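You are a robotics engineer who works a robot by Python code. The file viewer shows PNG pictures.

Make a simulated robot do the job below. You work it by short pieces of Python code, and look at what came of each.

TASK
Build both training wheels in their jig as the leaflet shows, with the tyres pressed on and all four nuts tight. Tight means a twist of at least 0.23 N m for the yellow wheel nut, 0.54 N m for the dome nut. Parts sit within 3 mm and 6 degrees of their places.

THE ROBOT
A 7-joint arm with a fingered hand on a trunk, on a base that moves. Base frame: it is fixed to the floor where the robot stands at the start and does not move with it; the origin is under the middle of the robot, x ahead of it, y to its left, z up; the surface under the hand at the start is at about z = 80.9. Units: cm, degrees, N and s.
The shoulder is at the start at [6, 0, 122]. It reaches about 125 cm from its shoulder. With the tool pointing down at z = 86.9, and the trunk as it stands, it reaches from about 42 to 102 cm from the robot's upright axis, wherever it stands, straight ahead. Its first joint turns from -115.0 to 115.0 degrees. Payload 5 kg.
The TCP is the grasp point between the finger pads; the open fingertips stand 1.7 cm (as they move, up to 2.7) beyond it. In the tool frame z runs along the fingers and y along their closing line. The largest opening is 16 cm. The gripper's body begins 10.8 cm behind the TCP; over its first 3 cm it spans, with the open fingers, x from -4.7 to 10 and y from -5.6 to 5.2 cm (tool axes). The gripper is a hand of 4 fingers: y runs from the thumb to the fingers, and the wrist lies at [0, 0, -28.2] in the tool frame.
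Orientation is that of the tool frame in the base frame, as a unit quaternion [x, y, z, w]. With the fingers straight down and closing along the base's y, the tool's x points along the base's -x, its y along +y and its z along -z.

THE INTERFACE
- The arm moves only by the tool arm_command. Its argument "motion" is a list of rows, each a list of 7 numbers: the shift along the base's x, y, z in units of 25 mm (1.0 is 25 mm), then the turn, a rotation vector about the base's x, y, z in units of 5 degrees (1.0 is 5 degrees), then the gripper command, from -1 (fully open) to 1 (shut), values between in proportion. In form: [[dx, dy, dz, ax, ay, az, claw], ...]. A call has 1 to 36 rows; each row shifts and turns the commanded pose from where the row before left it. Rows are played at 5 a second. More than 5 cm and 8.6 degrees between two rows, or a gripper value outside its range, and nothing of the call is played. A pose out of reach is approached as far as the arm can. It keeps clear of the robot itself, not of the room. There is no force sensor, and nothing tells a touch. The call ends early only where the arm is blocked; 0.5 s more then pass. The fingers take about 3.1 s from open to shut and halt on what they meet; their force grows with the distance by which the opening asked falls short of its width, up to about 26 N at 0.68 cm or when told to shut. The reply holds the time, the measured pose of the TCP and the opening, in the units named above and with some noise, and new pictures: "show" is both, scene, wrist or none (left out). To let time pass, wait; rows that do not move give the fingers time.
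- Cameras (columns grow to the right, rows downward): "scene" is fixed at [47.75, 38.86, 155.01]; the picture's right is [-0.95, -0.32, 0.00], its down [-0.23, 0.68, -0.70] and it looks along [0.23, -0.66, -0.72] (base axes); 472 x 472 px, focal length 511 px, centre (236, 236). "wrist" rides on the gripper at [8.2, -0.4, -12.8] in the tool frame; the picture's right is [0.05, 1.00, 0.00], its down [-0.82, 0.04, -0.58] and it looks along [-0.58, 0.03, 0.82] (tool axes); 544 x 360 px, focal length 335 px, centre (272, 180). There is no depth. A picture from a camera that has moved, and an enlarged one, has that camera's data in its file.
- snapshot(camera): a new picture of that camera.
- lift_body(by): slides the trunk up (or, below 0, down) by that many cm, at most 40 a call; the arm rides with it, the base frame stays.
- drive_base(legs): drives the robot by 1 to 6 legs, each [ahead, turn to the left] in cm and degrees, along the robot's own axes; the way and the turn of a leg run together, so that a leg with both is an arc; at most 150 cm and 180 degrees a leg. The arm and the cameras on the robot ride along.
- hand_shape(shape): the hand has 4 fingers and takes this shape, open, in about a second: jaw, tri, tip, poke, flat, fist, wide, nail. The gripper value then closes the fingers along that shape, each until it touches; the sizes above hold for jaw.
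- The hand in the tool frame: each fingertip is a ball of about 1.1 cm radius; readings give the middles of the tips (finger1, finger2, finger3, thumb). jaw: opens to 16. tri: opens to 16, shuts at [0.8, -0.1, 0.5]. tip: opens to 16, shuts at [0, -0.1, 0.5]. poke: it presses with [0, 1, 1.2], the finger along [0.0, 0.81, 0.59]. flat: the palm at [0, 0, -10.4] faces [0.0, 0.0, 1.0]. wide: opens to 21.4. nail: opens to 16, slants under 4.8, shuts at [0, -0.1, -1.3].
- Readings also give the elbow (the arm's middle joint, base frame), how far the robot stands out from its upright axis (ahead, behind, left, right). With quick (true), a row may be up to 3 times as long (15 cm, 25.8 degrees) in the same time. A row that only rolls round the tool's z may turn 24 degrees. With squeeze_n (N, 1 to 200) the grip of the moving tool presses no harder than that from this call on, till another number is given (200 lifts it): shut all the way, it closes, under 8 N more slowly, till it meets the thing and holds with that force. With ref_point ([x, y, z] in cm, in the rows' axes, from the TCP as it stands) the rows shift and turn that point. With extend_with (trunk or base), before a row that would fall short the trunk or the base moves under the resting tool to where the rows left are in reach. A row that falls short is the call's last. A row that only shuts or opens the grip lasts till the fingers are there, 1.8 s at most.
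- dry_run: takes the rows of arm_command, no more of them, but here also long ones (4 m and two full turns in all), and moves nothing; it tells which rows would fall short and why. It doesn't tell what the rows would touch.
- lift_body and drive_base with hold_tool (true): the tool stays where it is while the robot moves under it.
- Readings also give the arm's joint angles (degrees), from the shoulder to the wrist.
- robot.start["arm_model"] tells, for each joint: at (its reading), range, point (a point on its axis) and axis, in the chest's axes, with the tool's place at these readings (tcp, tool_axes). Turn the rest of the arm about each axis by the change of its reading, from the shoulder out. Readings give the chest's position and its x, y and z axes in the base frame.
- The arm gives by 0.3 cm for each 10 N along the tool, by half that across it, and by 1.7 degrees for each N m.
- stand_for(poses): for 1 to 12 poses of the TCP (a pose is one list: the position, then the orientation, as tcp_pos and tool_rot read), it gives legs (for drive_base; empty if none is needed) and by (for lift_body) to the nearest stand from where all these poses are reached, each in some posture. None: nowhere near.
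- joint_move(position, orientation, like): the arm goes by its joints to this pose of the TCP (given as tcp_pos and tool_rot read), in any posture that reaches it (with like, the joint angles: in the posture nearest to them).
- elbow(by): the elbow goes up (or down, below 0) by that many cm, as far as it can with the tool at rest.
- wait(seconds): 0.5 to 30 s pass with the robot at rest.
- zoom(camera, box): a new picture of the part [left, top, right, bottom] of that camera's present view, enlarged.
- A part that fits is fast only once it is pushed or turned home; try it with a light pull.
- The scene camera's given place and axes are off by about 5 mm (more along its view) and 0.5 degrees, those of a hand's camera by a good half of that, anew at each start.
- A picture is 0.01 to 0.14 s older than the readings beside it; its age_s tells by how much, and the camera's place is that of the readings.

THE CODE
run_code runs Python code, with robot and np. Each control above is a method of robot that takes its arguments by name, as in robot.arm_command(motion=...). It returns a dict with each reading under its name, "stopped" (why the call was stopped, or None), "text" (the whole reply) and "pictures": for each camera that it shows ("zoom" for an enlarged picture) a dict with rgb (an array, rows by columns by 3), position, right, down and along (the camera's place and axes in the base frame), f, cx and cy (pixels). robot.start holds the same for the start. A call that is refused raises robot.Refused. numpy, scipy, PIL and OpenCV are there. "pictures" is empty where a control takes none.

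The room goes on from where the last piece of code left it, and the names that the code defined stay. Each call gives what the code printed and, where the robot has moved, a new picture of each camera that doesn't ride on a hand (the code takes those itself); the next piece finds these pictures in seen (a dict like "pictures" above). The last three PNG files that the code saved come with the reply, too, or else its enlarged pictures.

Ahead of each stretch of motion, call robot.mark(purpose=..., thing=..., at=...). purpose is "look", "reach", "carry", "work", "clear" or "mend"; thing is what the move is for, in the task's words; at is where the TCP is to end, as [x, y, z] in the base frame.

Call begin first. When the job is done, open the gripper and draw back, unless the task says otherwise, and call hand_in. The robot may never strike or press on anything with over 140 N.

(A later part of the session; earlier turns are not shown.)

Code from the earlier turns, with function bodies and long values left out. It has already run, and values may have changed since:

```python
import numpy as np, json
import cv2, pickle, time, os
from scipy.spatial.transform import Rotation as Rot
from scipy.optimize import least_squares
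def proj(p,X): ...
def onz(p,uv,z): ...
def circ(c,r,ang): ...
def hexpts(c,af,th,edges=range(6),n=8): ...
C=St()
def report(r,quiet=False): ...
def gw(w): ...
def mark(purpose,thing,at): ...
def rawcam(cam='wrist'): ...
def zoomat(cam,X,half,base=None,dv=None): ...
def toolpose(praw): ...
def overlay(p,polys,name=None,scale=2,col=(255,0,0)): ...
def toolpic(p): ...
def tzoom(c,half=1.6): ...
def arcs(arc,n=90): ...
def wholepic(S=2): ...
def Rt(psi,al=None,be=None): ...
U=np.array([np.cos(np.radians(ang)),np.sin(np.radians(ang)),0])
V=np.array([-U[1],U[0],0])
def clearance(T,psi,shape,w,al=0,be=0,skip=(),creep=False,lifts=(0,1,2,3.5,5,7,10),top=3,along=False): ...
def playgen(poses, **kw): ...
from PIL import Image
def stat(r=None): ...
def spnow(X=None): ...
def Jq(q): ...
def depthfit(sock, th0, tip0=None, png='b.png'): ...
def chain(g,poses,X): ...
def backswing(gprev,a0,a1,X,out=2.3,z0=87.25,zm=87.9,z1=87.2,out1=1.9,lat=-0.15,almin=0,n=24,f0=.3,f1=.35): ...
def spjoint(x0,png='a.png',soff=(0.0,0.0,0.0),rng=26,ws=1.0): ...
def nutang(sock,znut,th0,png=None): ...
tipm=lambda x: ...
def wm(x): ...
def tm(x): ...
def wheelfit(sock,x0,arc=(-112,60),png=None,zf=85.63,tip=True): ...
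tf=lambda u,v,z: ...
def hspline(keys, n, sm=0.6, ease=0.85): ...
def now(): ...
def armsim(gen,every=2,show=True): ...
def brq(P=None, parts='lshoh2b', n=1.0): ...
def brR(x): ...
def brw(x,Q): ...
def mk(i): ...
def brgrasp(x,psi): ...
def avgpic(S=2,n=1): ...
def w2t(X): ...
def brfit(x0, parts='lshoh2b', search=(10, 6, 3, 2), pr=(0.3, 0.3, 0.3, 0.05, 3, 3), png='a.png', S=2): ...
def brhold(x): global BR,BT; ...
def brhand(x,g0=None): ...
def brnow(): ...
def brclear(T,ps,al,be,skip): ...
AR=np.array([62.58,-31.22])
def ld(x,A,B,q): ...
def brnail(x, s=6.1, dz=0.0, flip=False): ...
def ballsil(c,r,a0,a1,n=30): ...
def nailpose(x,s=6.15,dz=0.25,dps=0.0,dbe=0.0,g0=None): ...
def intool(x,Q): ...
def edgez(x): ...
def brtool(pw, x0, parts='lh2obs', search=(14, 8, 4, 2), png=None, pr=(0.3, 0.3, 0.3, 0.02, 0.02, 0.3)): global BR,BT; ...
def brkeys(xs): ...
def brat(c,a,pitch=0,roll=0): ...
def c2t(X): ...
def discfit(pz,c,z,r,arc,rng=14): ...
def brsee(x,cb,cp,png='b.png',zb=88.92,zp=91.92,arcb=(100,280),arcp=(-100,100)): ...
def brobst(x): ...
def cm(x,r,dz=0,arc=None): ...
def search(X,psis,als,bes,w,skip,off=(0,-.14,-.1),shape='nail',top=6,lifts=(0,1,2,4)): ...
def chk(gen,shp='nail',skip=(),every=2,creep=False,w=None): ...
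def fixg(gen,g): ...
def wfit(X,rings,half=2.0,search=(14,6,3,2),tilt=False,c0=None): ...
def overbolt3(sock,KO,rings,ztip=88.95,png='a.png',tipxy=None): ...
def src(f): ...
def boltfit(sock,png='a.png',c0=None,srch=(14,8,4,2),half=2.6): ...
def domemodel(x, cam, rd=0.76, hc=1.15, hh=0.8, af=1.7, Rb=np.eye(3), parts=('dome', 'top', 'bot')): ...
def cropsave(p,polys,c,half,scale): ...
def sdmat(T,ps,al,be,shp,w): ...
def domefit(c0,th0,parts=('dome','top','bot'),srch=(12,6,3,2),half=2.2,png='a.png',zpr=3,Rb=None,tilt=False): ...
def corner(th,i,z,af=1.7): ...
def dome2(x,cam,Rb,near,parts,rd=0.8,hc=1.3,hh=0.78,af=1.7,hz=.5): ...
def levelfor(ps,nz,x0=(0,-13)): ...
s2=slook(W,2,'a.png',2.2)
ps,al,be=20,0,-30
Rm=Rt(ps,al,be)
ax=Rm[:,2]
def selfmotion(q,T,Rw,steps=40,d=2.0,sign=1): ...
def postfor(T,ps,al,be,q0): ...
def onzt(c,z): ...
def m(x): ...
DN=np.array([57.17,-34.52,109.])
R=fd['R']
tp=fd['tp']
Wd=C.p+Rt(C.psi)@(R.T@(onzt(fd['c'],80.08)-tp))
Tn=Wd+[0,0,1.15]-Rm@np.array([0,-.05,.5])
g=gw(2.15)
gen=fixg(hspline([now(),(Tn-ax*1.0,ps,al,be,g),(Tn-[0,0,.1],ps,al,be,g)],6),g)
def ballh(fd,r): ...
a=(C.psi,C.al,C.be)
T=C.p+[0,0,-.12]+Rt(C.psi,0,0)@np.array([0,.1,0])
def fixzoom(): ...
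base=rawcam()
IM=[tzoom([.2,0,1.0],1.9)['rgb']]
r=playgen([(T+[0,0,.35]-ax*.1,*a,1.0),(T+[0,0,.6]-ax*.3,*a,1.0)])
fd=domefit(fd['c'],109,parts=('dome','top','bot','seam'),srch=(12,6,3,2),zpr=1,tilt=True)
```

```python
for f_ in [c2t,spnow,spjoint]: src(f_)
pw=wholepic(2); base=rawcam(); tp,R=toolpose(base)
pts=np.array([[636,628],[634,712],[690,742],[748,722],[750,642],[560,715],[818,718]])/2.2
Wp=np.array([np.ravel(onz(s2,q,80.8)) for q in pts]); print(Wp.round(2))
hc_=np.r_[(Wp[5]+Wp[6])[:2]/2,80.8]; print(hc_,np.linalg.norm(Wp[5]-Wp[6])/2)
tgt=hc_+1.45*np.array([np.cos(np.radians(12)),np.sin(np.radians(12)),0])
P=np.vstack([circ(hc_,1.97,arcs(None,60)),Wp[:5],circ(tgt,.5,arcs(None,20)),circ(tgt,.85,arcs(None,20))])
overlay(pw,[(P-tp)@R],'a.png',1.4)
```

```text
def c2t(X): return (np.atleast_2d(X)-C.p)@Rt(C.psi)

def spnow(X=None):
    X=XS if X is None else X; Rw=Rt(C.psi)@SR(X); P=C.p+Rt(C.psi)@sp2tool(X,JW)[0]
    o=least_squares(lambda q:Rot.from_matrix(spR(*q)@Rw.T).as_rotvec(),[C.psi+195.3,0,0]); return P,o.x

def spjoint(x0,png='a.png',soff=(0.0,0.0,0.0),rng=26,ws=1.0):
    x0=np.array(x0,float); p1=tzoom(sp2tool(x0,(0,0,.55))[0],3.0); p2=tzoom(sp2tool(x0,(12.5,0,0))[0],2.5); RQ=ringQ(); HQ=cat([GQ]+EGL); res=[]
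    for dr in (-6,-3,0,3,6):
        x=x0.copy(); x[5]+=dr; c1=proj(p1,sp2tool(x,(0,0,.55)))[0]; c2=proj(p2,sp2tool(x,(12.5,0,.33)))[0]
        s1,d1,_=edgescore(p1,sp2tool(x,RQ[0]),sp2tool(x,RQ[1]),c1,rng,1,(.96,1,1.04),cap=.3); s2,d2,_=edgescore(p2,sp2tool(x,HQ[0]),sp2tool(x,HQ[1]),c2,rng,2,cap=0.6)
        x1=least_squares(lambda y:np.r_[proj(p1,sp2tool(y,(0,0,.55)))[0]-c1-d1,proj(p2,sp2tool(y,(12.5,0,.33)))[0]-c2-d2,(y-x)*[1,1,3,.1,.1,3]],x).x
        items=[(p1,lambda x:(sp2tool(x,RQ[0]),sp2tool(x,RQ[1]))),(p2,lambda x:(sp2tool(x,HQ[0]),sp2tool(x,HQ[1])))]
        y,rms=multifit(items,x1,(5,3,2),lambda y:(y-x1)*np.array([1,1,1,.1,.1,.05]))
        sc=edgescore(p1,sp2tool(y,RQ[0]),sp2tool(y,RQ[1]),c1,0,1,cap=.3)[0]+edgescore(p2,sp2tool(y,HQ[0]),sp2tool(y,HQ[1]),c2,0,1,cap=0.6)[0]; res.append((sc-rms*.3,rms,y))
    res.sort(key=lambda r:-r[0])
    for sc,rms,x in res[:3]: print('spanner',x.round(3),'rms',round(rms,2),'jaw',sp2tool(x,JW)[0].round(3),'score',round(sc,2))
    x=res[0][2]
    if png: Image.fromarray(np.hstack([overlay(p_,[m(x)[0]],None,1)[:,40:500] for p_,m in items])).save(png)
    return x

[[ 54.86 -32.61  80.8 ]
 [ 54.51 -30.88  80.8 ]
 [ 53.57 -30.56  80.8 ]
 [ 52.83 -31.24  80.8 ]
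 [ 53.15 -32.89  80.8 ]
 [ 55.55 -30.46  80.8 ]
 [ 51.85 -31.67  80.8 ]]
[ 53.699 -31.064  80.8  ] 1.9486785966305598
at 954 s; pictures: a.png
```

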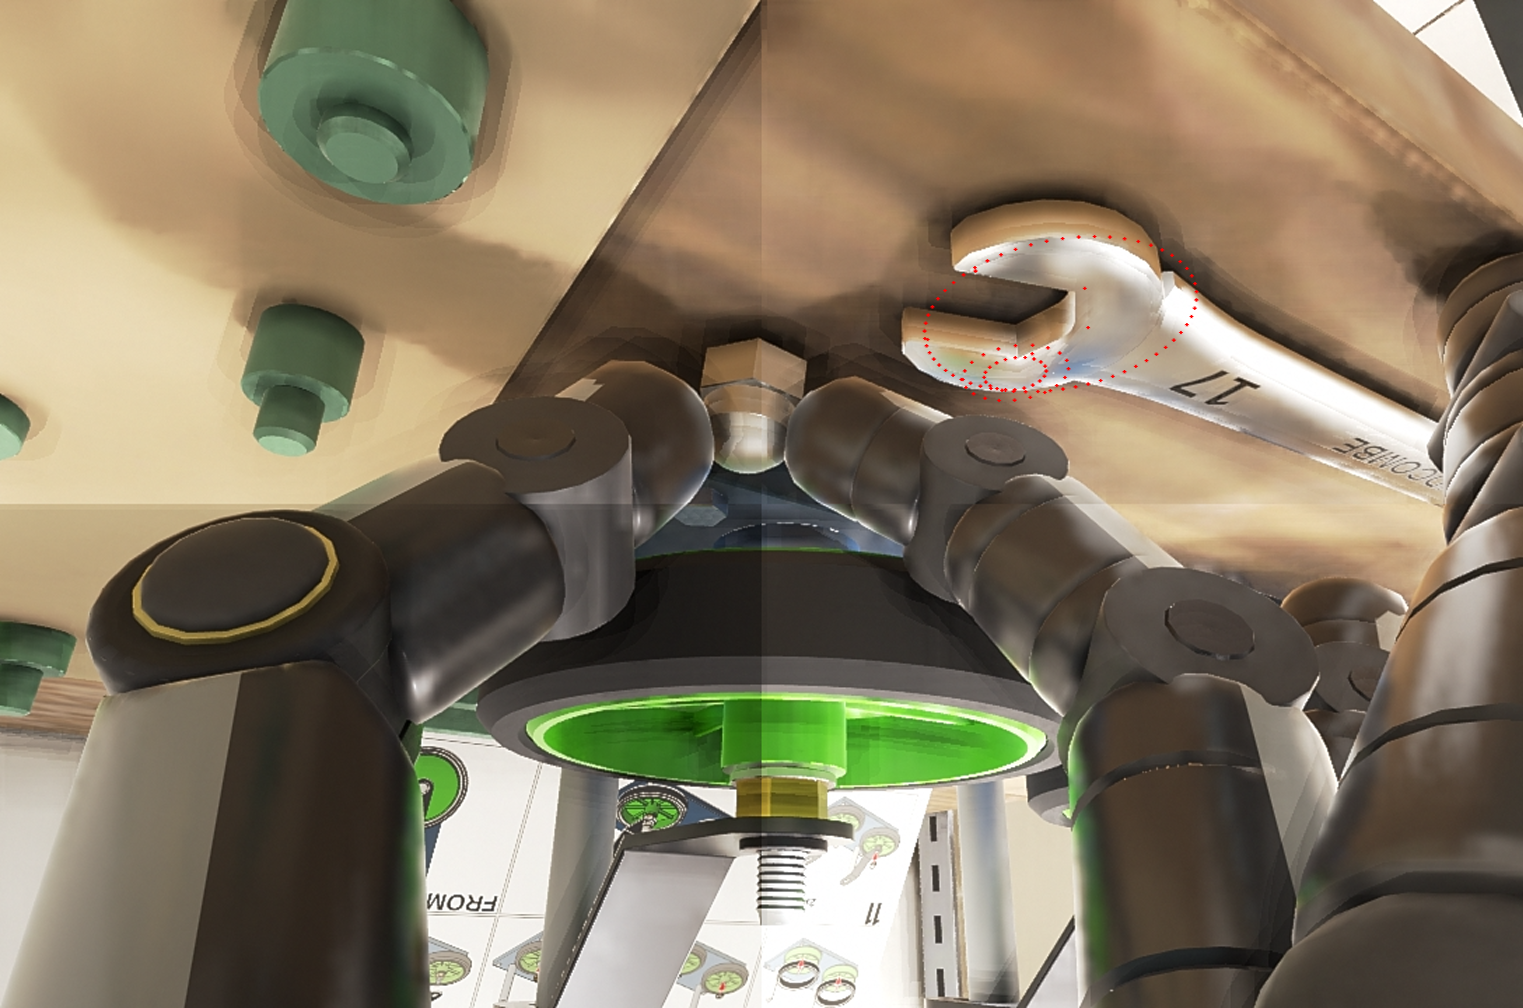

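```python
def onzW(pw,uv,z):
    d_=R@(pw['along']+pw['right']*(uv[0]-pw['cx'])/pw['f']+pw['down']*(uv[1]-pw['cy'])/pw['f']); o_=tp+R@pw['position']; return o_+d_*(z-o_[2])/d_[2]
for q in [(903,343),(1017,355),(925,372),(990,391),(1045,386),(1010,372),(1062,338)]: print(q,onzW(pw,np.array(q)/1.4,80.8).round(2))
print('bottom of prong',onzW(pw,np.array([903,310])/1.4,80.1).round(2),onzW(pw,np.array([1017,323])/1.4,80.1).round(2))
Wn=tp+R@fd['c']; tgt=onzW(pw,np.array([1005,372])/1.4,80.8); print(Wn,tgt)
DO=fd['c'].copy(); off=C.p+Rt(C.psi)@DO-Wn; al2=-3
Ts=tgt+off-Rt(ps,al2,be)@DO; out=Rt(ps,0,0)[:,0]; p0=C.p.copy(); print(Ts,off)
gen=[(p0+out*.45+[0,0,.5],ps,-1,be,1.),(p0+(Ts-p0)*[.25,.25,0]+out*.7+[0,0,.8],ps,-2,be,1.),(p0+(Ts-p0)*[.65,.65,0]+out*.5+[0,0,.85],ps,al2,be,1.),(Ts+[0,0,.4],ps,al2,be,1.),(Ts+[0,0,.05],ps,al2,be,1.),(Ts+[0,0,-.3],ps,al2,be,1.)]
chk(gen,'tip',skip=('dR','spjaw'),every=1,creep=True,w=1.3)
```

```text
(903, 343) [ 55.1  -32.91  80.8 ]
(1017, 355) [ 54.64 -31.08  80.8 ]
(925, 372) [ 55.68 -32.15  80.8 ]
(990, 391) [ 55.73 -30.83  80.8 ]
(1045, 386) [ 55.21 -30.08  80.8 ]
(1010, 372) [ 55.1  -30.88  80.8 ]
(1062, 338) [ 53.96 -30.74  80.8 ]
bottom of prong [ 55.17 -32.84  80.1 ] [ 54.7  -30.96  80.1 ]
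[ 57.278 -34.561  80.475] [ 55.131 -30.953  80.8  ]
[ 54.49  -31.044  82.609] [-0.28   0.109 -0.113]
  max step 1.6 cm 1.0 deg | min gap 22.2 min elbow z 151 end j [ 51.  49.   6. 122. -89. -25. -67.] min|j6| 25
[ 56.2 -34.7  82.8] 20 -1 -30 [ 51.  49.   4. 118. -93. -25. -63.] 22.2 [(-0.0, 'wheelR', 'mid'), (1.28, 'pgR1', 'thumb')]
[ 55.4 -33.9  83.1] 20 -2 -30 [ 51.  49.   4. 120. -94. -25. -62.] 22.3 [(0.28, 'wheelR', 'thumb'), (2.32, 'pgR1', 'thumb')]
[ 54.8 -32.4  83.1] 20 -3 -30 [ 51.  48.   5. 121. -93. -26. -62.] 22.5 [(0.16, 'wheelR', 'thumb'), (3.02, 'pgR3', 'thumb')]
[ 54.5 -31.   83. ] 20 -3 -30 [ 51.  48.   6. 123. -90. -25. -66.] 22.6 [(0.08, 'wheelR', 'thumb'), (3.56, 'plate', 'thumb')]
[ 54.5 -31.   82.7] 20 -3 -30 [ 51.  49.   6. 123. -89. -25. -66.] 22.4 [(0.19, 'wheelR', 'thumb'), (3.42, 'pgR3', 'thumb')]
[ 54.5 -31.   82.3] 20 -3 -30 [ 51.  49.   6. 122. -89. -25. -67.] 22.2 [(0.33, 'wheelR', 'thumb'), (3.18, 'pgR3', 'thumb')]
at 954 s; pictures: none, as the robot has not moved
```

```python
ps2=11; Ts=tgt+off-Rt(ps2,al2,be)@DO
gen=[(p0+out*.45+[0,0,.5],19,-1,be,1.),(p0+(Ts-p0)*[.25,.25,0]+out*.7+[0,0,.8],17,-2,be,1.),(p0+(Ts-p0)*[.65,.65,0]+out*.5+[0,0,.85],13,al2,be,1.),(Ts+[0,0,.4],ps2,al2,be,1.),(Ts+[0,0,.0],ps2,al2,be,1.),(Ts+[0,0,-.35],ps2,al2,be,1.)]
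mark('mend','dome nut',gen[-1][0]); r=playgen(gen,squeeze_n=2.5); print(r['fingertips'])
fd=domefit(DO,100,parts=('dome','top','bot','seam'),srch=(16,8,4,2),zpr=1,tilt=True,half=2.8); ballh(fd,r)
```

```text
t=955.9 cmd=[ 54.463 -30.984  82.259] psi=11.0 err=[-0.083 -0.076  0.151] dpsi=0.41 tilt=[  8.41 -27.41] w=1.09 j=[50.4, 48.5, 5.7, 125.3, -72.4, -23.6, -74.6] 
[[3.02, 11.16, -0.46], [-0.02, 1.43, 0.6], [-3.04, 11.18, -0.46], [0.08, -1.87, 0.39]]
  dome base (tool) [ 1.54 -0.22 -0.23] pred [ 0.61 -0.04  1.87] base [ 53.12 -31.47  81.94] th 70.0 tilt [  3.8 -14.3] rms 0.43
  ball heights over nut base: read [-0.19, -0.38] nominal [-0.19, -0.37] axis at 1.15 [ 1.23 -0.09 -1.33]
at 956 s; pictures: scene, a.png
```

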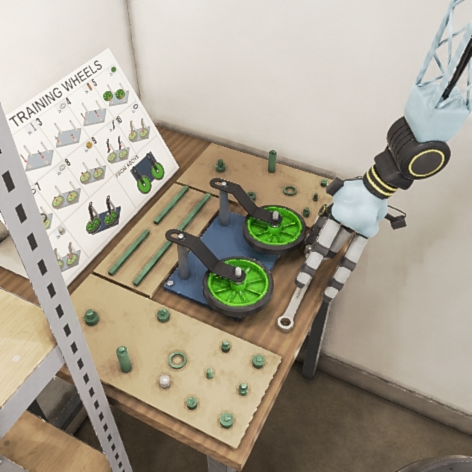

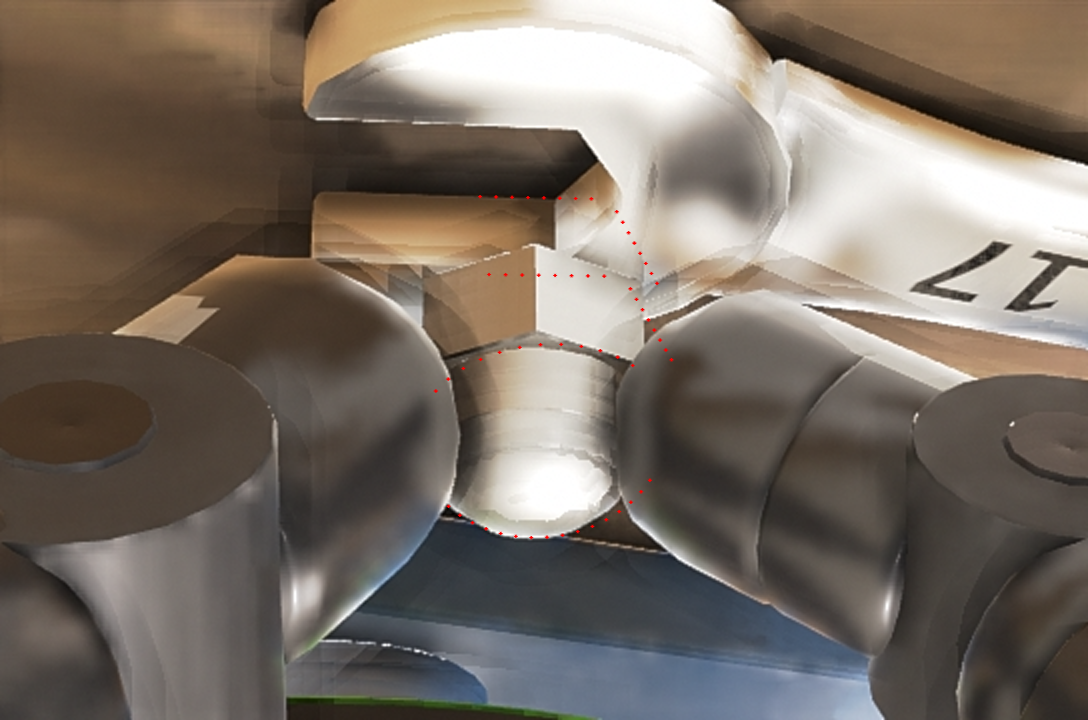

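```python
def domeinit(fd,obs,th0,c0):
    # obs: dict (corner index,z)->pixel in the 2x picture
    pz,R=fd['p'],fd['R']; ks_=list(obs); ob=np.array([obs[k] for k in ks_])/2
    def res(x):
        Rb=Rot.from_rotvec(np.radians([x[4],x[5],0])).as_matrix()@R.T
        return np.r_[(proj(pz,np.array([corner(x[3],i,z) for i,z in ks_])@Rb.T+x[:3])-ob).ravel(),x[4:]*.02,(x[0]-c0[0])*2]
    o=least_squares(res,np.r_[c0,th0,0,0]); print('init',o.x.round(2),np.abs(o.fun).max().round(1)); return o.x
xi=domeinit(fd,{(1,0):(536,244),(1,.74):(536,330),(2,0):(424,266),(0,0):(643,281),(0,.74):(641,366)},100,[.45,-.1,1.5])
fd=domefit(xi[:3],xi[3],parts=('dome','top','bot','seam'),srch=(5,3,2),zpr=1,tilt=True,half=2.4); ballh(fd,r)
```

```text
init [ 0.4  -0.15  1.78 98.17 -3.49  4.59] 1.0
  dome base (tool) [ 0.39 -0.17  1.66] pred [ 0.4  -0.15  1.78] base [ 55.   -30.96  80.88] th 101.1 tilt [0.5 1.3] rms 0.23
  ball heights over nut base: read [1.21, 1.15] nominal [1.2, 1.18] axis at 1.15 [-0.21 -0.11  0.68]
at 956 s; pictures: a.png
```

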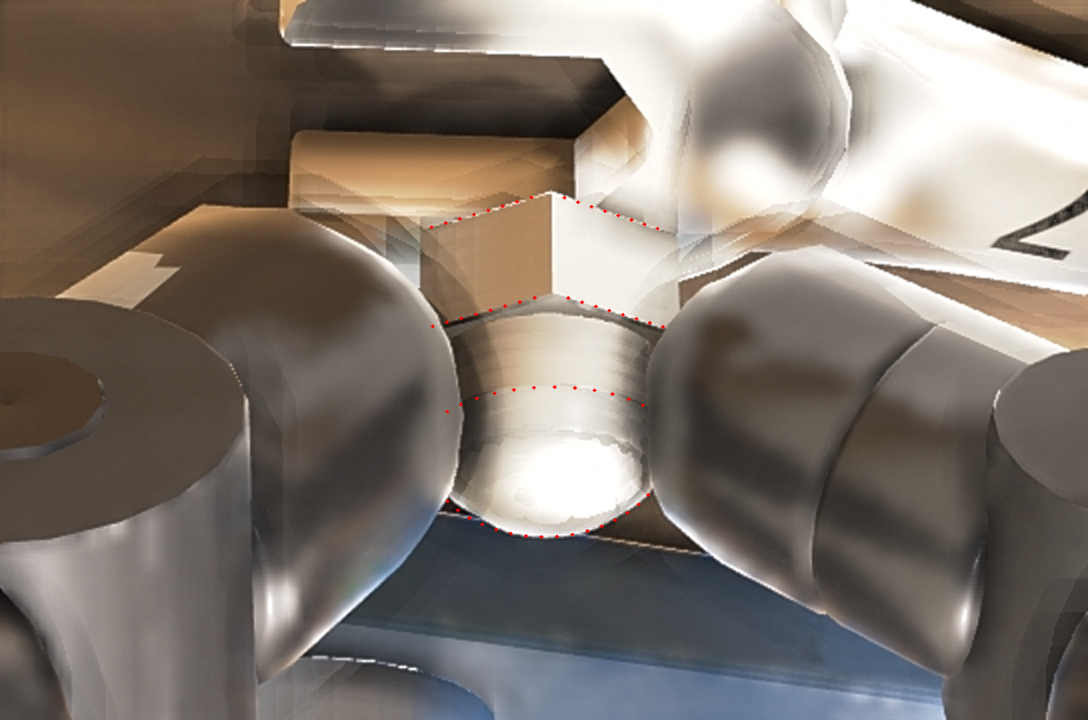

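```python
a=(C.psi,C.al,C.be); T=C.p.copy(); IM=[tzoom([.1,0,.9],1.7)['rgb']]
r=playgen([(T+[0,0,.25],*a,1.0),(T+[0,0,.5],*a,1.0)],squeeze_n=3); print(r['fingertips'])
fd=domefit(fd['c'],101,parts=('dome','top','bot','seam'),srch=(5,3,2),zpr=1,tilt=True,png=None); ballh(fd,r); IM.append(tzoom([.1,0,.9],1.7)['rgb'])
r=robot.wait(seconds=1.5); report(r); print(r['fingertips'])
fd=domefit(fd['c'],101,parts=('dome','top','bot','seam'),srch=(5,3,2),zpr=1,tilt=True); ballh(fd,r); IM.append(tzoom([.1,0,.9],1.7)['rgb'])
Image.fromarray(np.hstack([cv2.resize(i[:,100:440],None,fx=1.6,fy=1.6) for i in IM])).save('c.png')
```

```text
t=956.7 cmd=[ 54.463 -30.984  82.759] psi=11.0 err=[-0.053 -0.136  0.041] dpsi=0.28 tilt=[  8.37 -27.31] w=1.02 j=[50.5, 48.0, 5.9, 125.4, -73.1, -23.3, -73.8] 
[[3.02, 11.16, -0.41], [-0.06, 1.45, 0.74], [-2.98, 11.13, -0.37], [0.08, -1.87, 0.39]]
  dome base (tool) [ 0.45 -0.15  1.71] pred [ 0.39 -0.17  1.66] base [ 55.06 -30.97  81.26] th 100.0 tilt [-1.1  2.2] rms 0.23
  ball heights over nut base: read [1.15, 1.26] nominal [1.23, 1.29] axis at 1.15 [-0.16 -0.11  0.74]
t=958.2 cmd=[ 54.463 -30.984  82.759] psi=11.0 err=[-0.053 -0.136  0.031] dpsi=0.28 tilt=[  8.37 -27.31] w=1.02 j=[50.5, 48.0, 5.9, 125.4, -73.1, -23.3, -73.8] 
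[[3.06, 10.97, -0.43], [-0.06, 1.45, 0.74], [-2.98, 11.13, -0.37], [0.08, -1.87, 0.39]]
  dome base (tool) [ 0.46 -0.15  1.69] pred [ 0.45 -0.15  1.71] base [ 55.05 -30.98  81.26] th 100.5 tilt [-1.1  2.7] rms 0.23
  ball heights over nut base: read [1.14, 1.25] nominal [1.23, 1.28] axis at 1.15 [-0.15 -0.11  0.72]
at 958 s; pictures: scene, a.png, c.png
```

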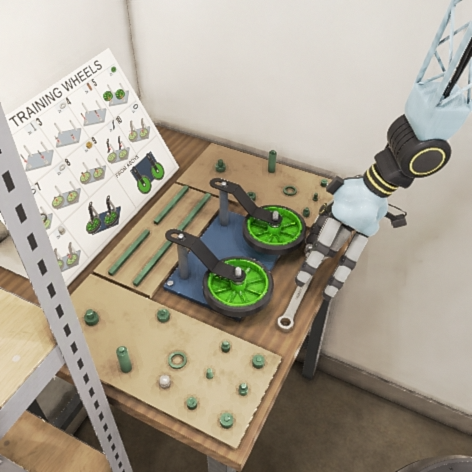

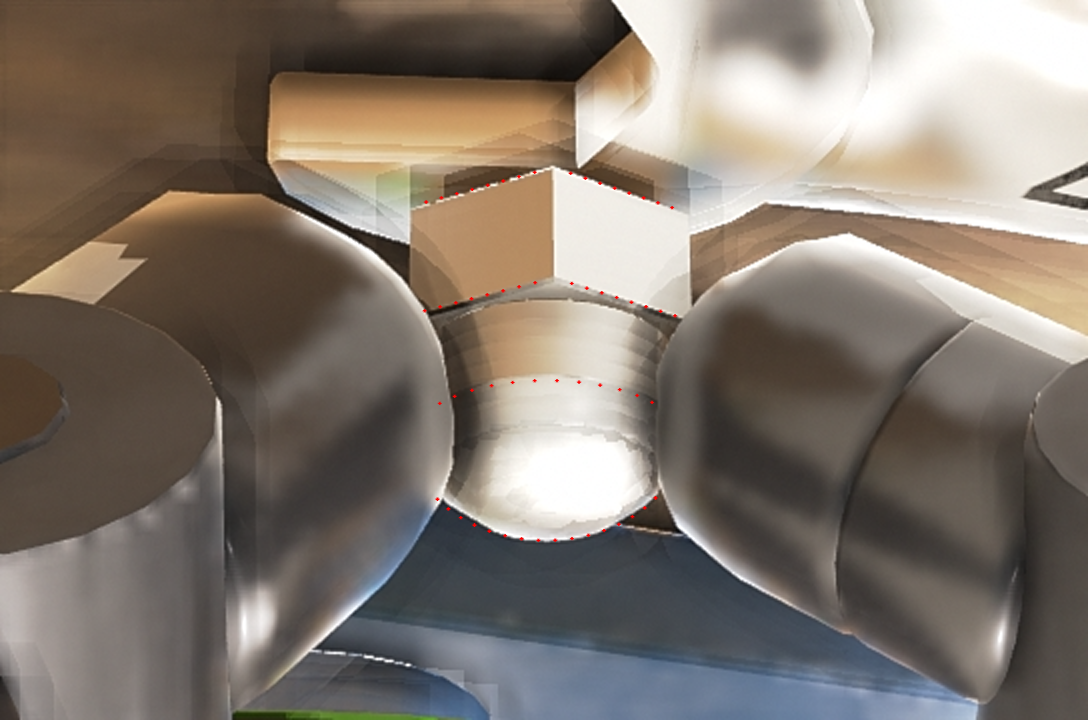

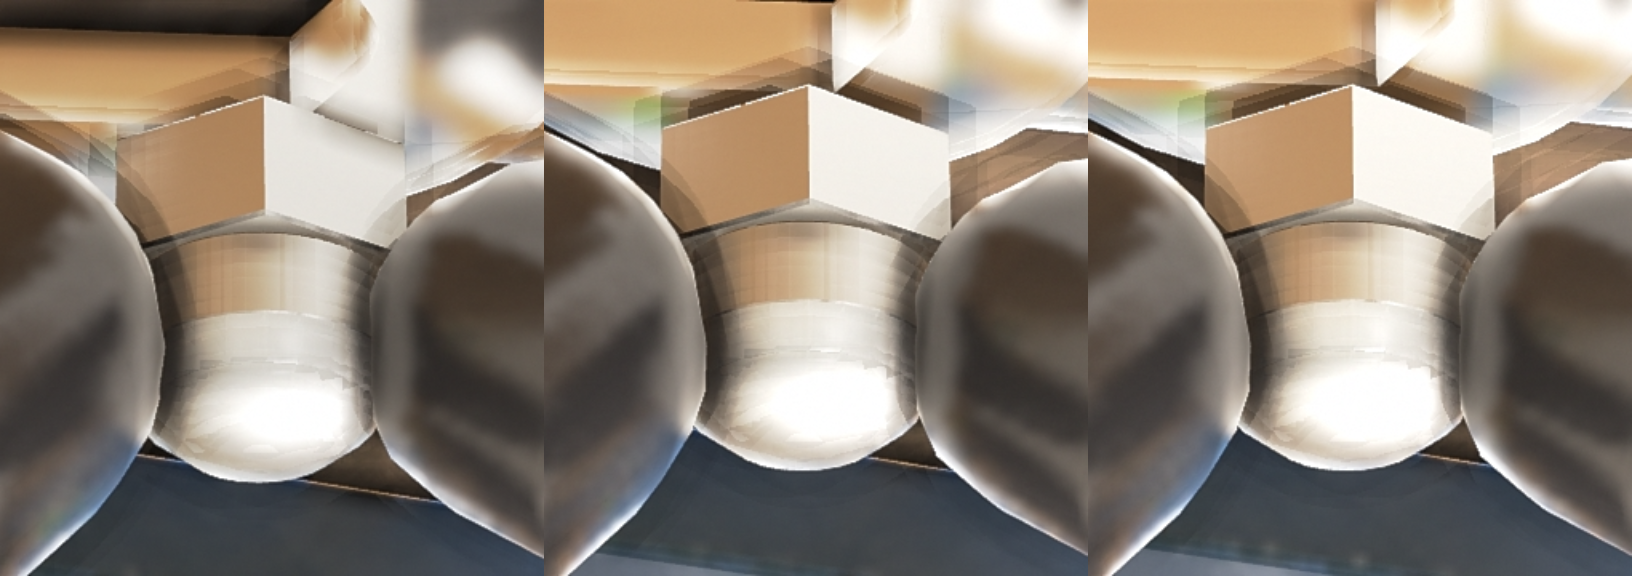

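```python
DO=fd['c'].copy(); nz=fd['Rb'][:,2].copy(); ps=C.psi; al,be=levelfor(ps,nz,(-3,-30)); print(al,be); ax=Rt(C.psi)[:,2]; p0=C.p.copy(); a=(C.psi,C.al,C.be)
Tb=np.r_[AR+[.05,0],89.65]-Rt(ps,al,be)@DO
keys=[now(),(p0-ax*4.5,*a,1),(np.array([53.2,-31.3,91.]),ps,al,be,1),(np.array([57.5,-31.3,92.9]),ps,al,be,1),(Tb+[-1,0,1.3],ps,al,be,1),(Tb,ps,al,be,1)]
gen=fixg(hspline(keys,16,sm=1.2),1.0); chk(gen,'tip',creep=True,w=1.3,skip=('dR','spjaw'),every=1)
print([ (Rt(g_[1],g_[2],g_[3])@DO+g_[0]).round(1) for g_ in gen[8:]])
print(clearance(Tb-[0,0,1.8],ps,'tip',1.3,al,be,creep=True,lifts=(0,),top=5))
```

```text
-2.0931461545085916 -32.46236773470181
  max step 1.6 cm 0.9 deg | min gap 23.0 min elbow z 153 end j [ 49.  41.  10. 121. -90. -20. -50.] min|j6| 20
[ 54.3 -31.   83.1] 11 -3 -30 [ 51.  48.   6. 126. -73. -24. -74.] 23.0 [(0.51, 'wheelR', 'thumb'), (3.01, 'mat', 'idle')]
[ 54.  -31.1  83.7] 11 -3 -30 [ 51.  47.   6. 126. -74. -23. -73.] 23.1 [(0.75, 'wheelR', 'thumb'), (3.67, 'mat', 'idle')]
[ 53.5 -31.3  84.5] 11 -3 -30 [ 52.  46.   6. 127. -76. -23. -72.] 23.2 [(1.23, 'wheelR', 'thumb'), (4.17, 'pgR3', 'thumb')]
[ 53.  -31.4  85.6] 11 -3 -30 [ 53.  44.   6. 128. -78. -23. -70.] 23.3 [(1.78, 'wheelR', 'thumb'), (4.71, 'pgR3', 'thumb')]
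[ 52.6 -31.5  86.8] 11 -3 -30 [ 53.  43.   7. 128. -80. -23. -68.] 23.7 [(2.2, 'wheelR', 'thumb'), (5.62, 'pgR3', 'thumb')]
[ 52.7 -31.5  88.3] 11 -3 -31 [ 54.  41.   7. 129. -81. -24. -67.] 24.2 [(2.66, 'wheelR', 'thumb'), (6.72, 'bkR', 'thumb')]
[ 53.  -31.4  89.8] 11 -2 -32 [ 54.  39.   7. 129. -82. -24. -65.] 24.9 [(3.39, 'wheelR', 'thumb'), (6.58, 'bkR', 'thumb')]
[ 53.8 -31.3  91. ] 11 -2 -32 [ 54.  38.   8. 129. -83. -24. -63.] 25.6 [(4.04, 'wheelR', 'thumb'), (6.24, 'bkR', 'thumb')]
[ 55.2 -31.3  91.9] 11 -2 -32 [ 53.  38.   9. 128. -85. -23. -60.] 26.1 [(4.47, 'wheelR', 'thumb'), (5.5, 'bkR', 'thumb')]
[ 56.7 -31.3  92.5] 11 -2 -32 [ 52.  37.   9. 127. -88. -23. -56.] 26.6 [(4.38, 'wheelR', 'thumb'), (4.83, 'bkR', 'thumb')]
[ 58.2 -31.3  92.7] 11 -2 -32 [ 51.  38.   9. 125. -89. -22. -53.] 27.0 [(3.47, 'wheelR', 'thumb'), (4.26, 'bkR', 'thumb')]
[ 59.5 -31.3  92.7] 11 -2 -32 [ 50.  38.  10. 124. -90. -21. -51.] 27.2 [(2.66, 'wheelR', 'thumb'), (3.77, 'bkR', 'thumb')]
[ 60.6 -31.2  92.4] 11 -2 -32 [ 50.  39.  10. 123. -91. -21. -50.] 27.2 [(2.0, 'wheelR', 'thumb'), (3.38, 'bkR', 'thumb')]
[ 61.4 -31.2  92. ] 11 -2 -32 [ 49.  40.  10. 122. -90. -21. -50.] 27.1 [(1.44, 'wheelR', 'thumb'), (2.93, 'bkR', 'thumb')]
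[ 61.9 -31.2  91.6] 11 -2 -32 [ 49.  40.  10. 121. -90. -20. -50.] 26.9 [(1.0, 'wheelR', 'thumb'), (2.51, 'bkR', 'thumb')]
[ 62.1 -31.2  91.3] 11 -2 -32 [ 49.  41.  10. 121. -90. -20. -50.] 26.8 [(0.78, 'wheelR', 'thumb'), (2.27, 'bkR', 'thumb')]
[array([ 55.7, -31.3,  90.2]), array([ 57.2, -31.3,  90.8]), array([ 58.7, -31.3,  91.1]), array([ 60. , -31.2,  91. ]), array([ 61.1, -31.2,  90.8]), array([ 61.9, -31.2,  90.3]), array([ 62.4, -31.2,  89.9]), array([ 62.6, -31.2,  89.6])]
[(-0.37, 'wheelR', 'thumb'), (0.48, 'bkR', 'thumb'), (2.95, 'wheelL', 'creep'), (4.58, 'socks', 'thumb'), (4.66, 'bkL', 'creep')]
at 958 s; pictures: none, as the robot has not moved
```

```python
al,be=-2.0,-31.5; Tb=np.r_[AR+[.05,0],89.65]-Rt(ps,al,be)@DO
keys=[now(),(p0-ax*4.5,*a,1),(np.array([53.2,-31.3,91.]),ps,al,be,1),(np.array([57.5,-31.3,92.9]),ps,al,be,1),(Tb+[-1,0,1.3],ps,al,be,1),(Tb,ps,al,be,1)]
gen=fixg(hspline(keys,16,sm=1.2),1.0)
mark('carry','dome nut',Tb-[0,0,1.4]); r=playgen(gen); stat(); print(r['fingertips'])
fd=domefit(DO,100.5,parts=('dome','top','bot','seam'),srch=(8,4,2),zpr=1,tilt=True,png='b.png'); ballh(fd,r)
xb,tip,R=boltfit('sockR',c0=c2t([62.63,-31.25,87.4])[0],srch=(12,8,4,2)); print('tip - nut',R@(tip-fd['c']))
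```

```text
t=961.9 cmd=[ 62.131 -31.228  91.34 ] psi=11.0 err=[-0.171 -0.052  0.12 ] dpsi=-0.03 tilt=[  7.44 -28.98] w=1.02 j=[48.0, 40.5, 9.5, 121.0, -91.3, -19.5, -48.0] 
  elbow [30.5, -26.13, 157.22] wall gap 27.2 chest [0.0, 0.08, 122.11] out [64.6, 31.0, 35.0, 41.5]
[[3.06, 10.97, -0.43], [-0.06, 1.45, 0.74], [-2.98, 11.13, -0.37], [0.08, -1.87, 0.39]]
  dome base (tool) [ 0.37 -0.13  1.85] pred [ 0.46 -0.15  1.69] base [ 62.91 -31.09  89.74] th 101.6 tilt [-0.5  0.7] rms 0.32
  ball heights over nut base: read [1.21, 1.35] nominal [1.3, 1.39] axis at 1.15 [-0.24 -0.1   0.88]
  bracket hole (tool) [ 1.54 -0.3   3.56] base [ 62.83 -31.22  87.68] rms 0.24
tip - nut [-0.076 -0.13  -0.514]
at 962 s; pictures: scene, b.png, a.png
```

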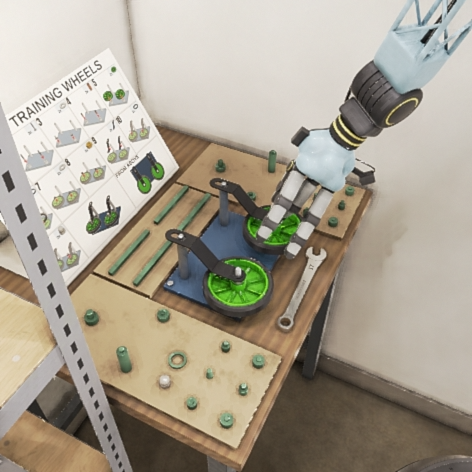

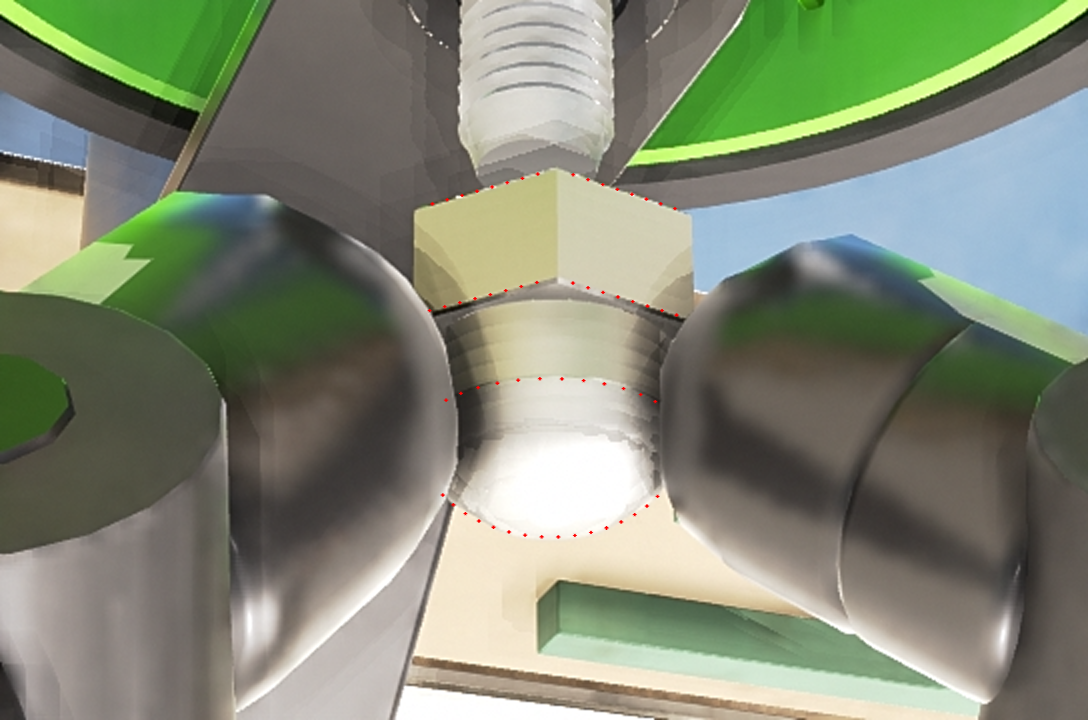

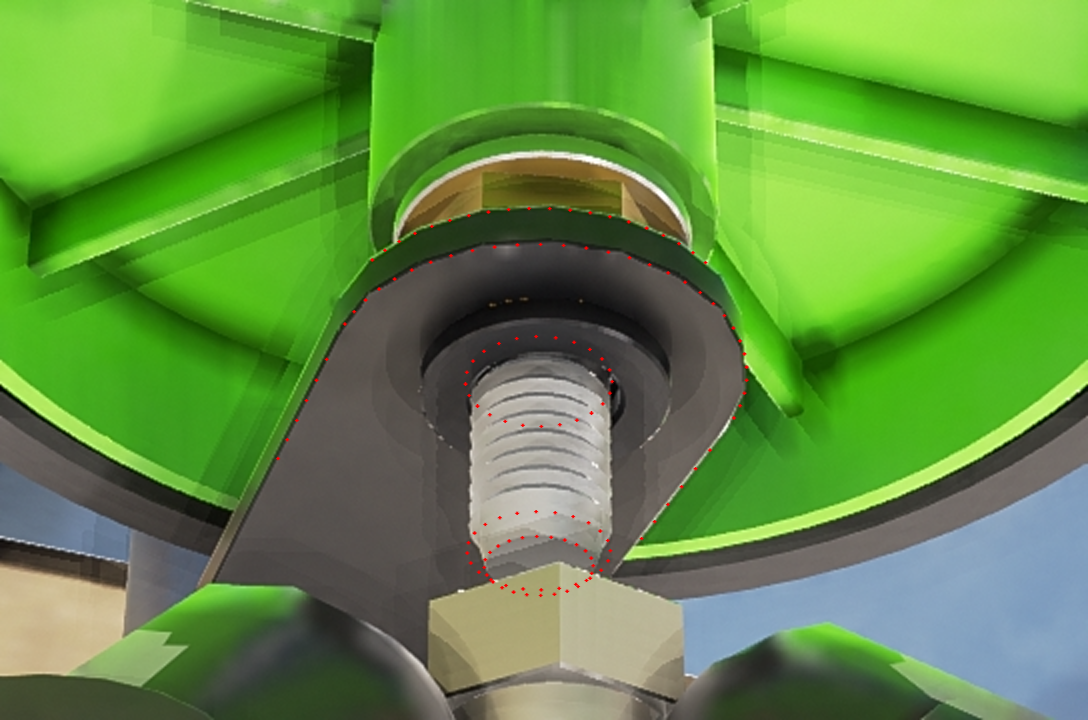

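```python
s=zoomat('scene',[62.7,-31.3,89.3],2); Wn=C.p+Rt(C.psi)@DO; print(Wn)
overlay(s,[circ([62.7,-31.43,88.98],.38,arcs(None,16))],'a.png',2.2)
```

```text
[ 62.63 -31.22  89.65]
at 962 s; pictures: a.png
```

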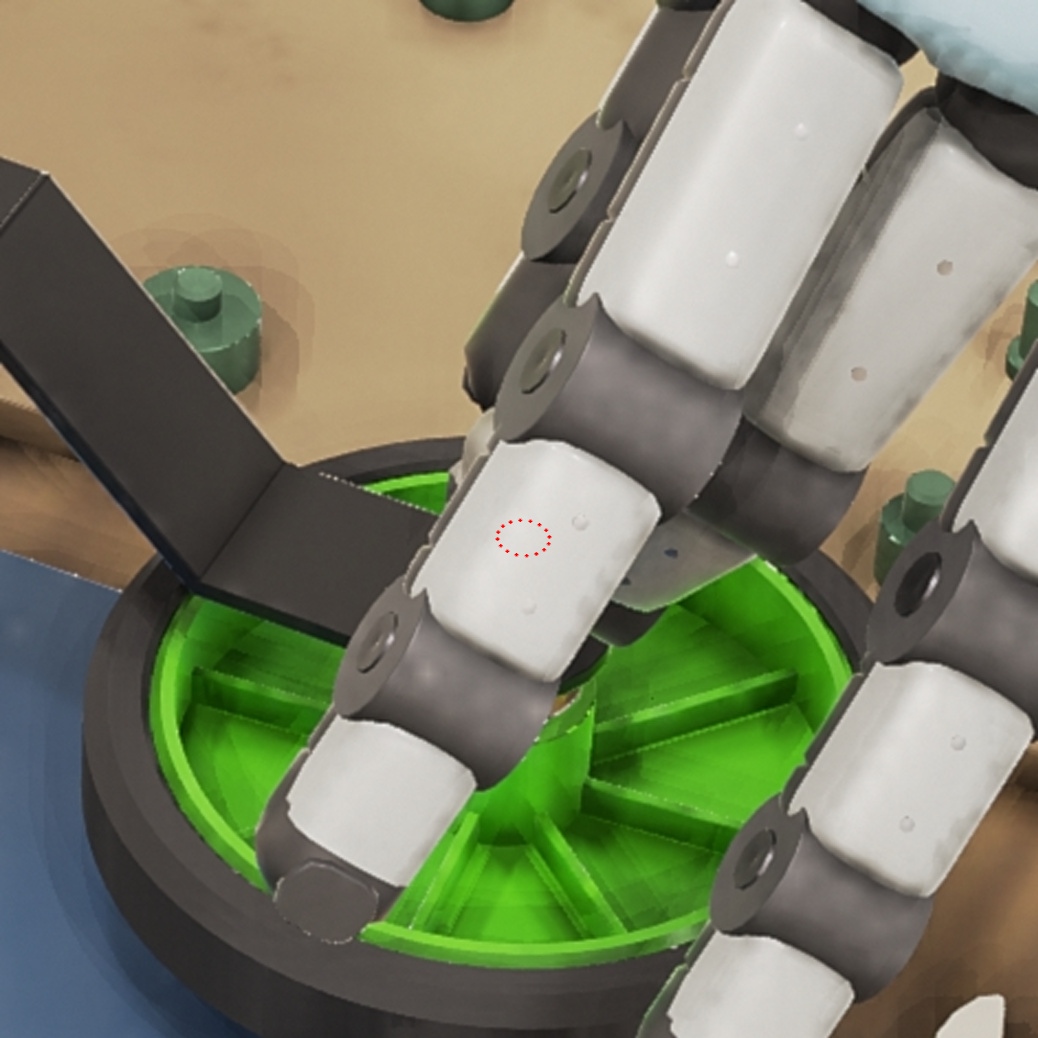

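```python
for x_ in (62.5,62.7,62.9):
    c_=np.array([x_,-31.35,89.72]); print(x_,(proj(s,np.array([c_+corner(101,4,.78),c_+corner(101,4,0)]))*2.2).round(0).tolist())
c_=np.array([62.7,-31.43,87.42]); an=np.radians(np.linspace(87,257,40))
hexP=np.vstack([hexpts(np.array([62.7,-31.35,89.72+h]),1.7,101,n=6)[0] for h in (0,.78)])
bend=np.array([c_+4.4*U+t*V for t in np.linspace(-1.5,1.5,14)])
im=overlay(s,[circ(c_,1.5,an),hexP,bend,circ([62.7,-31.35,89.72+1.317],.81,arcs(None,30))],None,4); Image.fromarray(im[650:1450,300:1250]).save('a.png')
```

```text
62.5 [[474.0, 461.0], [471.0, 501.0]]
62.7 [[461.0, 457.0], [458.0, 497.0]]
62.9 [[448.0, 454.0], [444.0, 494.0]]
at 962 s; pictures: a.png
```

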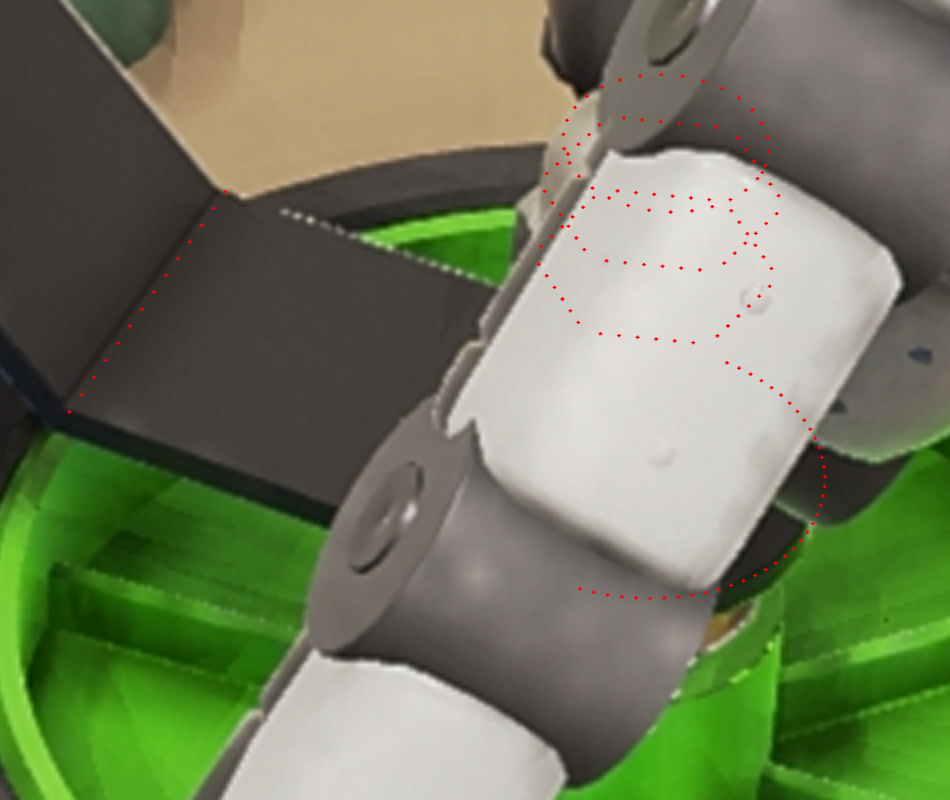

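```python
a=(C.psi,C.al,C.be); p0=C.p.copy(); dd=np.array([-0.23,-0.11,0]); xb0=xb.copy()
r=playgen([(p0+dd*.7+[0,0,-.15],*a,1.0),(p0+dd+[0,0,-.3],*a,1.0)])
fd=domefit(DO,100.5,parts=('dome','top','bot','seam'),srch=(8,4,2),zpr=1,tilt=True,png='b.png')
xb,tip,R=boltfit('sockR',c0=xb0+R.T@(-dd+[0,0,.3]),srch=(12,8,4,2),png=None); print('tip - nut',R@(tip-fd['c']))
s=zoomat('scene',[62.7,-31.3,89.3],2)
hexP=np.vstack([hexpts(np.array([62.74,-31.42,89.15+h]),1.7,101,n=6)[0] for h in (0,.78)])
im=overlay(s,[hexP,circ([62.74,-31.42,89.15+1.317],.81,arcs(None,30))],None,4); Image.fromarray(im[650:1250,500:1250]).save('a.png')
```

```text
t=962.8 cmd=[ 61.901 -31.338  91.04 ] psi=11.0 err=[ 0.089 -0.112  0.03 ] dpsi=-0.03 tilt=[  7.44 -28.98] w=1.02 j=[48.2, 40.8, 9.5, 121.0, -90.7, -19.6, -49.0] 
  dome base (tool) [ 0.36 -0.13  1.88] pred [ 0.46 -0.15  1.69] base [ 62.72 -31.21  89.42] th 102.5 tilt [-0.2  0.9] rms 0.37
  bracket hole (tool) [ 1.23 -0.2   3.4 ] base [ 62.78 -31.22  87.67] rms 0.23
tip - nut [ 0.058 -0.008 -0.2  ]
at 963 s; pictures: scene, b.png, a.png
```

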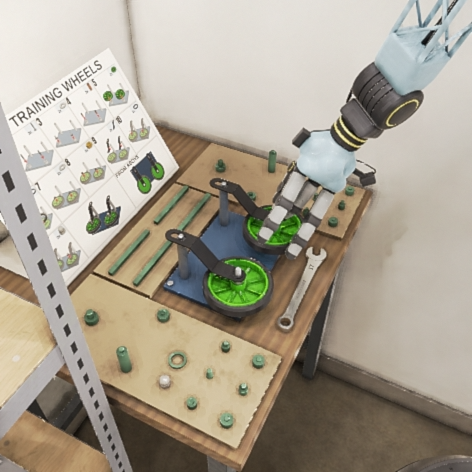

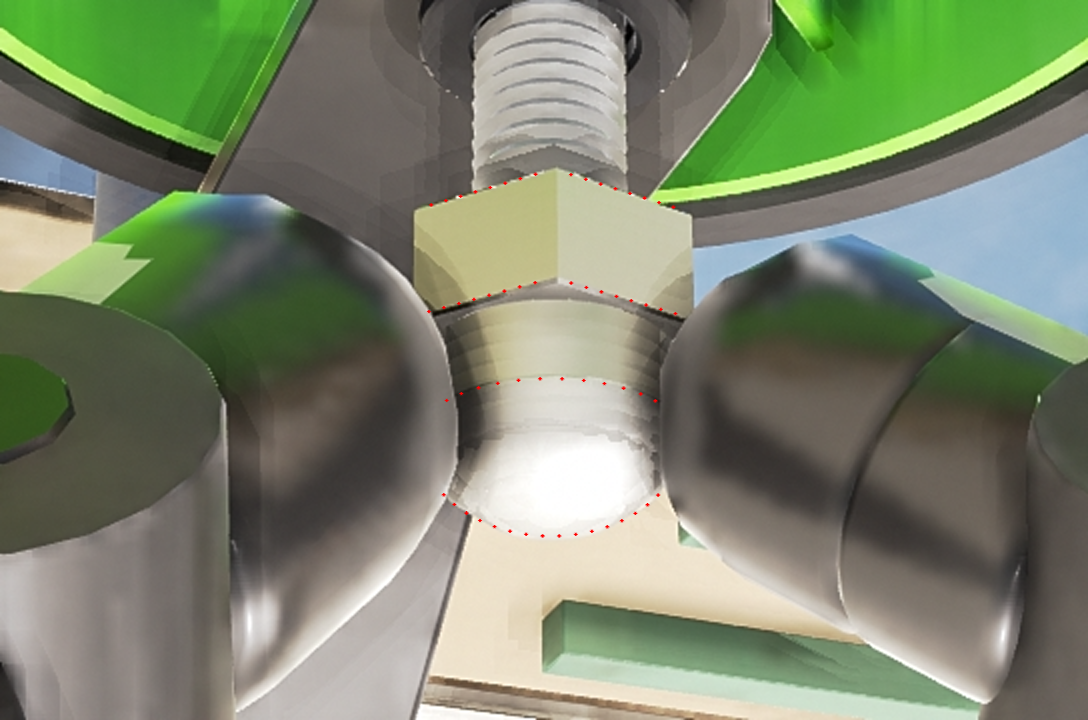

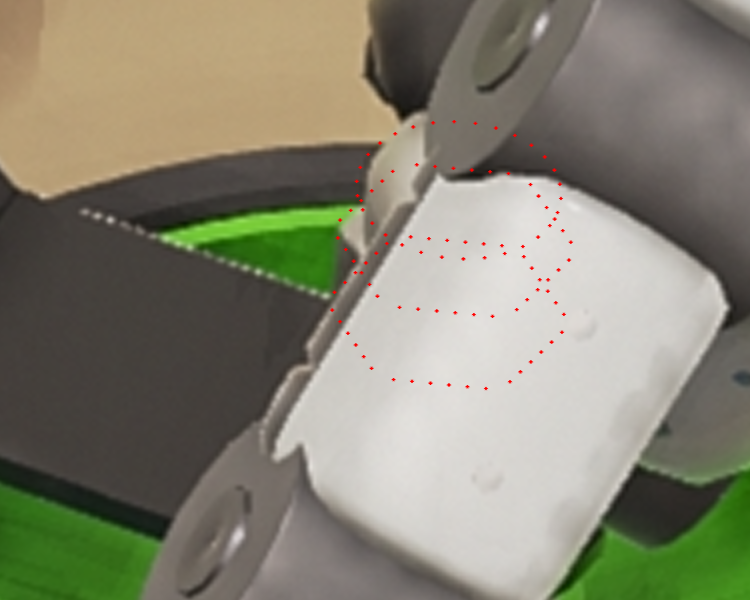

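```python
p0=C.p.copy(); xb0=xb.copy(); dd=np.array([0.02,0,0])
r=playgen([(p0+dd+[0,0,-dz],*a,1.0) for dz in (.2,.4,.6)])
fd=domefit(DO,100.5,parts=('dome','top','bot','seam'),srch=(8,4,2),zpr=1,tilt=True,png='b.png')
xb,tip,R=boltfit('sockR',c0=xb0+R.T@(-dd+[0,0,.6]),srch=(12,8,4,2),png=None); print('tip - nut',R@(tip-fd['c']))
```

```text
t=963.7 cmd=[ 61.921 -31.338  90.44 ] psi=11.0 err=[-0.001 -0.132  0.02 ] dpsi=-0.03 tilt=[  7.44 -28.98] w=1.02 j=[48.3, 41.5, 9.6, 120.9, -89.4, -19.5, -50.5] 
  dome base (tool) [ 0.36 -0.11  1.86] pred [ 0.46 -0.15  1.69] base [ 62.72 -31.35  88.74] th 101.2 tilt [-1.1  0.6] rms 0.29
  bracket hole (tool) [ 0.93 -0.16  2.94] base [ 62.8  -31.35  87.52] rms 0.25
tip - nut [0.075 0.007 0.334]
at 964 s; pictures: scene, b.png
```

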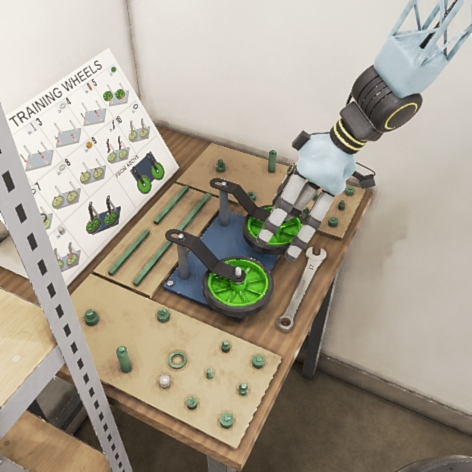

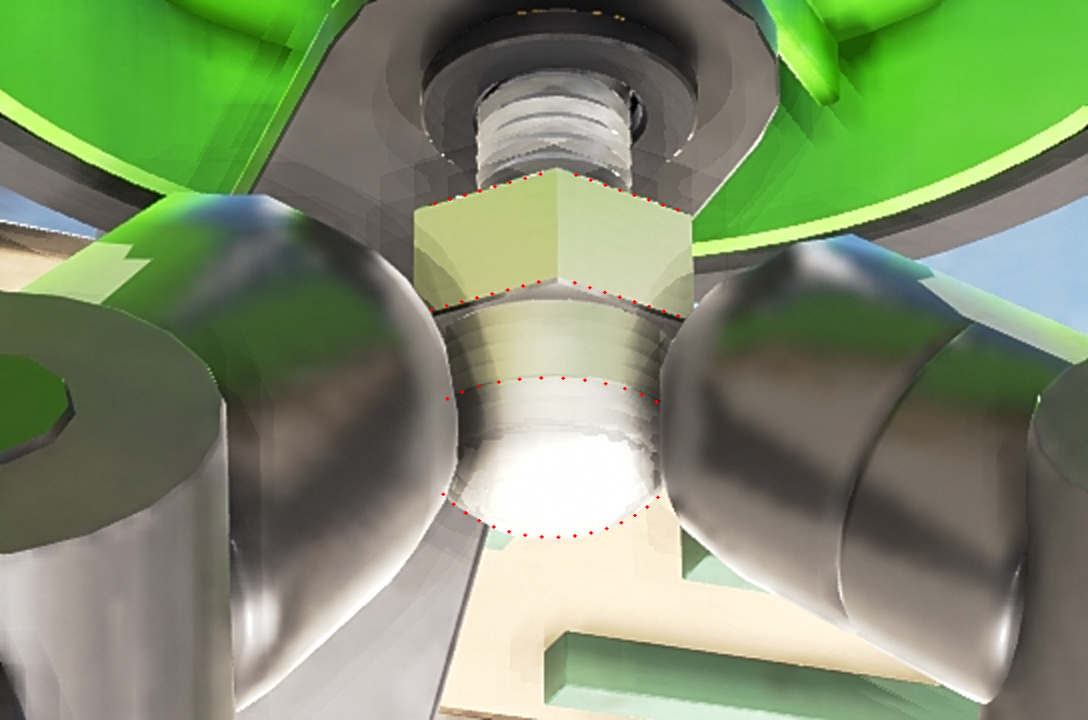

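```python
p0=C.p.copy(); xb0=xb.copy()
r=playgen([(p0+[0.02,0,-dz],*a,1.0) for dz in (.25,.5,.65)]); print(r['fingertips'])
fd=domefit(DO,100.5,parts=('dome','top','bot','seam'),srch=(14,8,4,2),zpr=1,tilt=True,png='b.png',half=2.6)
xb,tip,R=boltfit('sockR',c0=xb0+R.T@[0,0,.6],srch=(12,8,4,2),png=None); print('tip - nut',R@(tip-fd['c']))
```

```text
t=964.8 cmd=[ 61.941 -31.338  89.79 ] psi=11.0 err=[-0.061 -0.102  0.19 ] dpsi=-0.03 tilt=[  7.33 -29.  ] w=1.22 j=[48.4, 42.0, 9.7, 120.8, -87.9, -19.4, -52.2] 
[[3.06, 10.97, -0.43], [0.0, 1.52, 0.63], [-2.98, 11.13, -0.37], [0.08, -1.87, 0.39]]
  dome base (tool) [ 0.29 -0.11  1.64] pred [ 0.46 -0.15  1.69] base [ 62.73 -31.25  88.55] th 100.5 tilt [-0.5  1.5] rms 0.17
  bracket hole (tool) [ 0.69 -0.15  2.51] base [ 62.84 -31.24  87.6 ] rms 0.27
tip - nut [0.117 0.008 0.599]
at 965 s; pictures: scene, b.png
```

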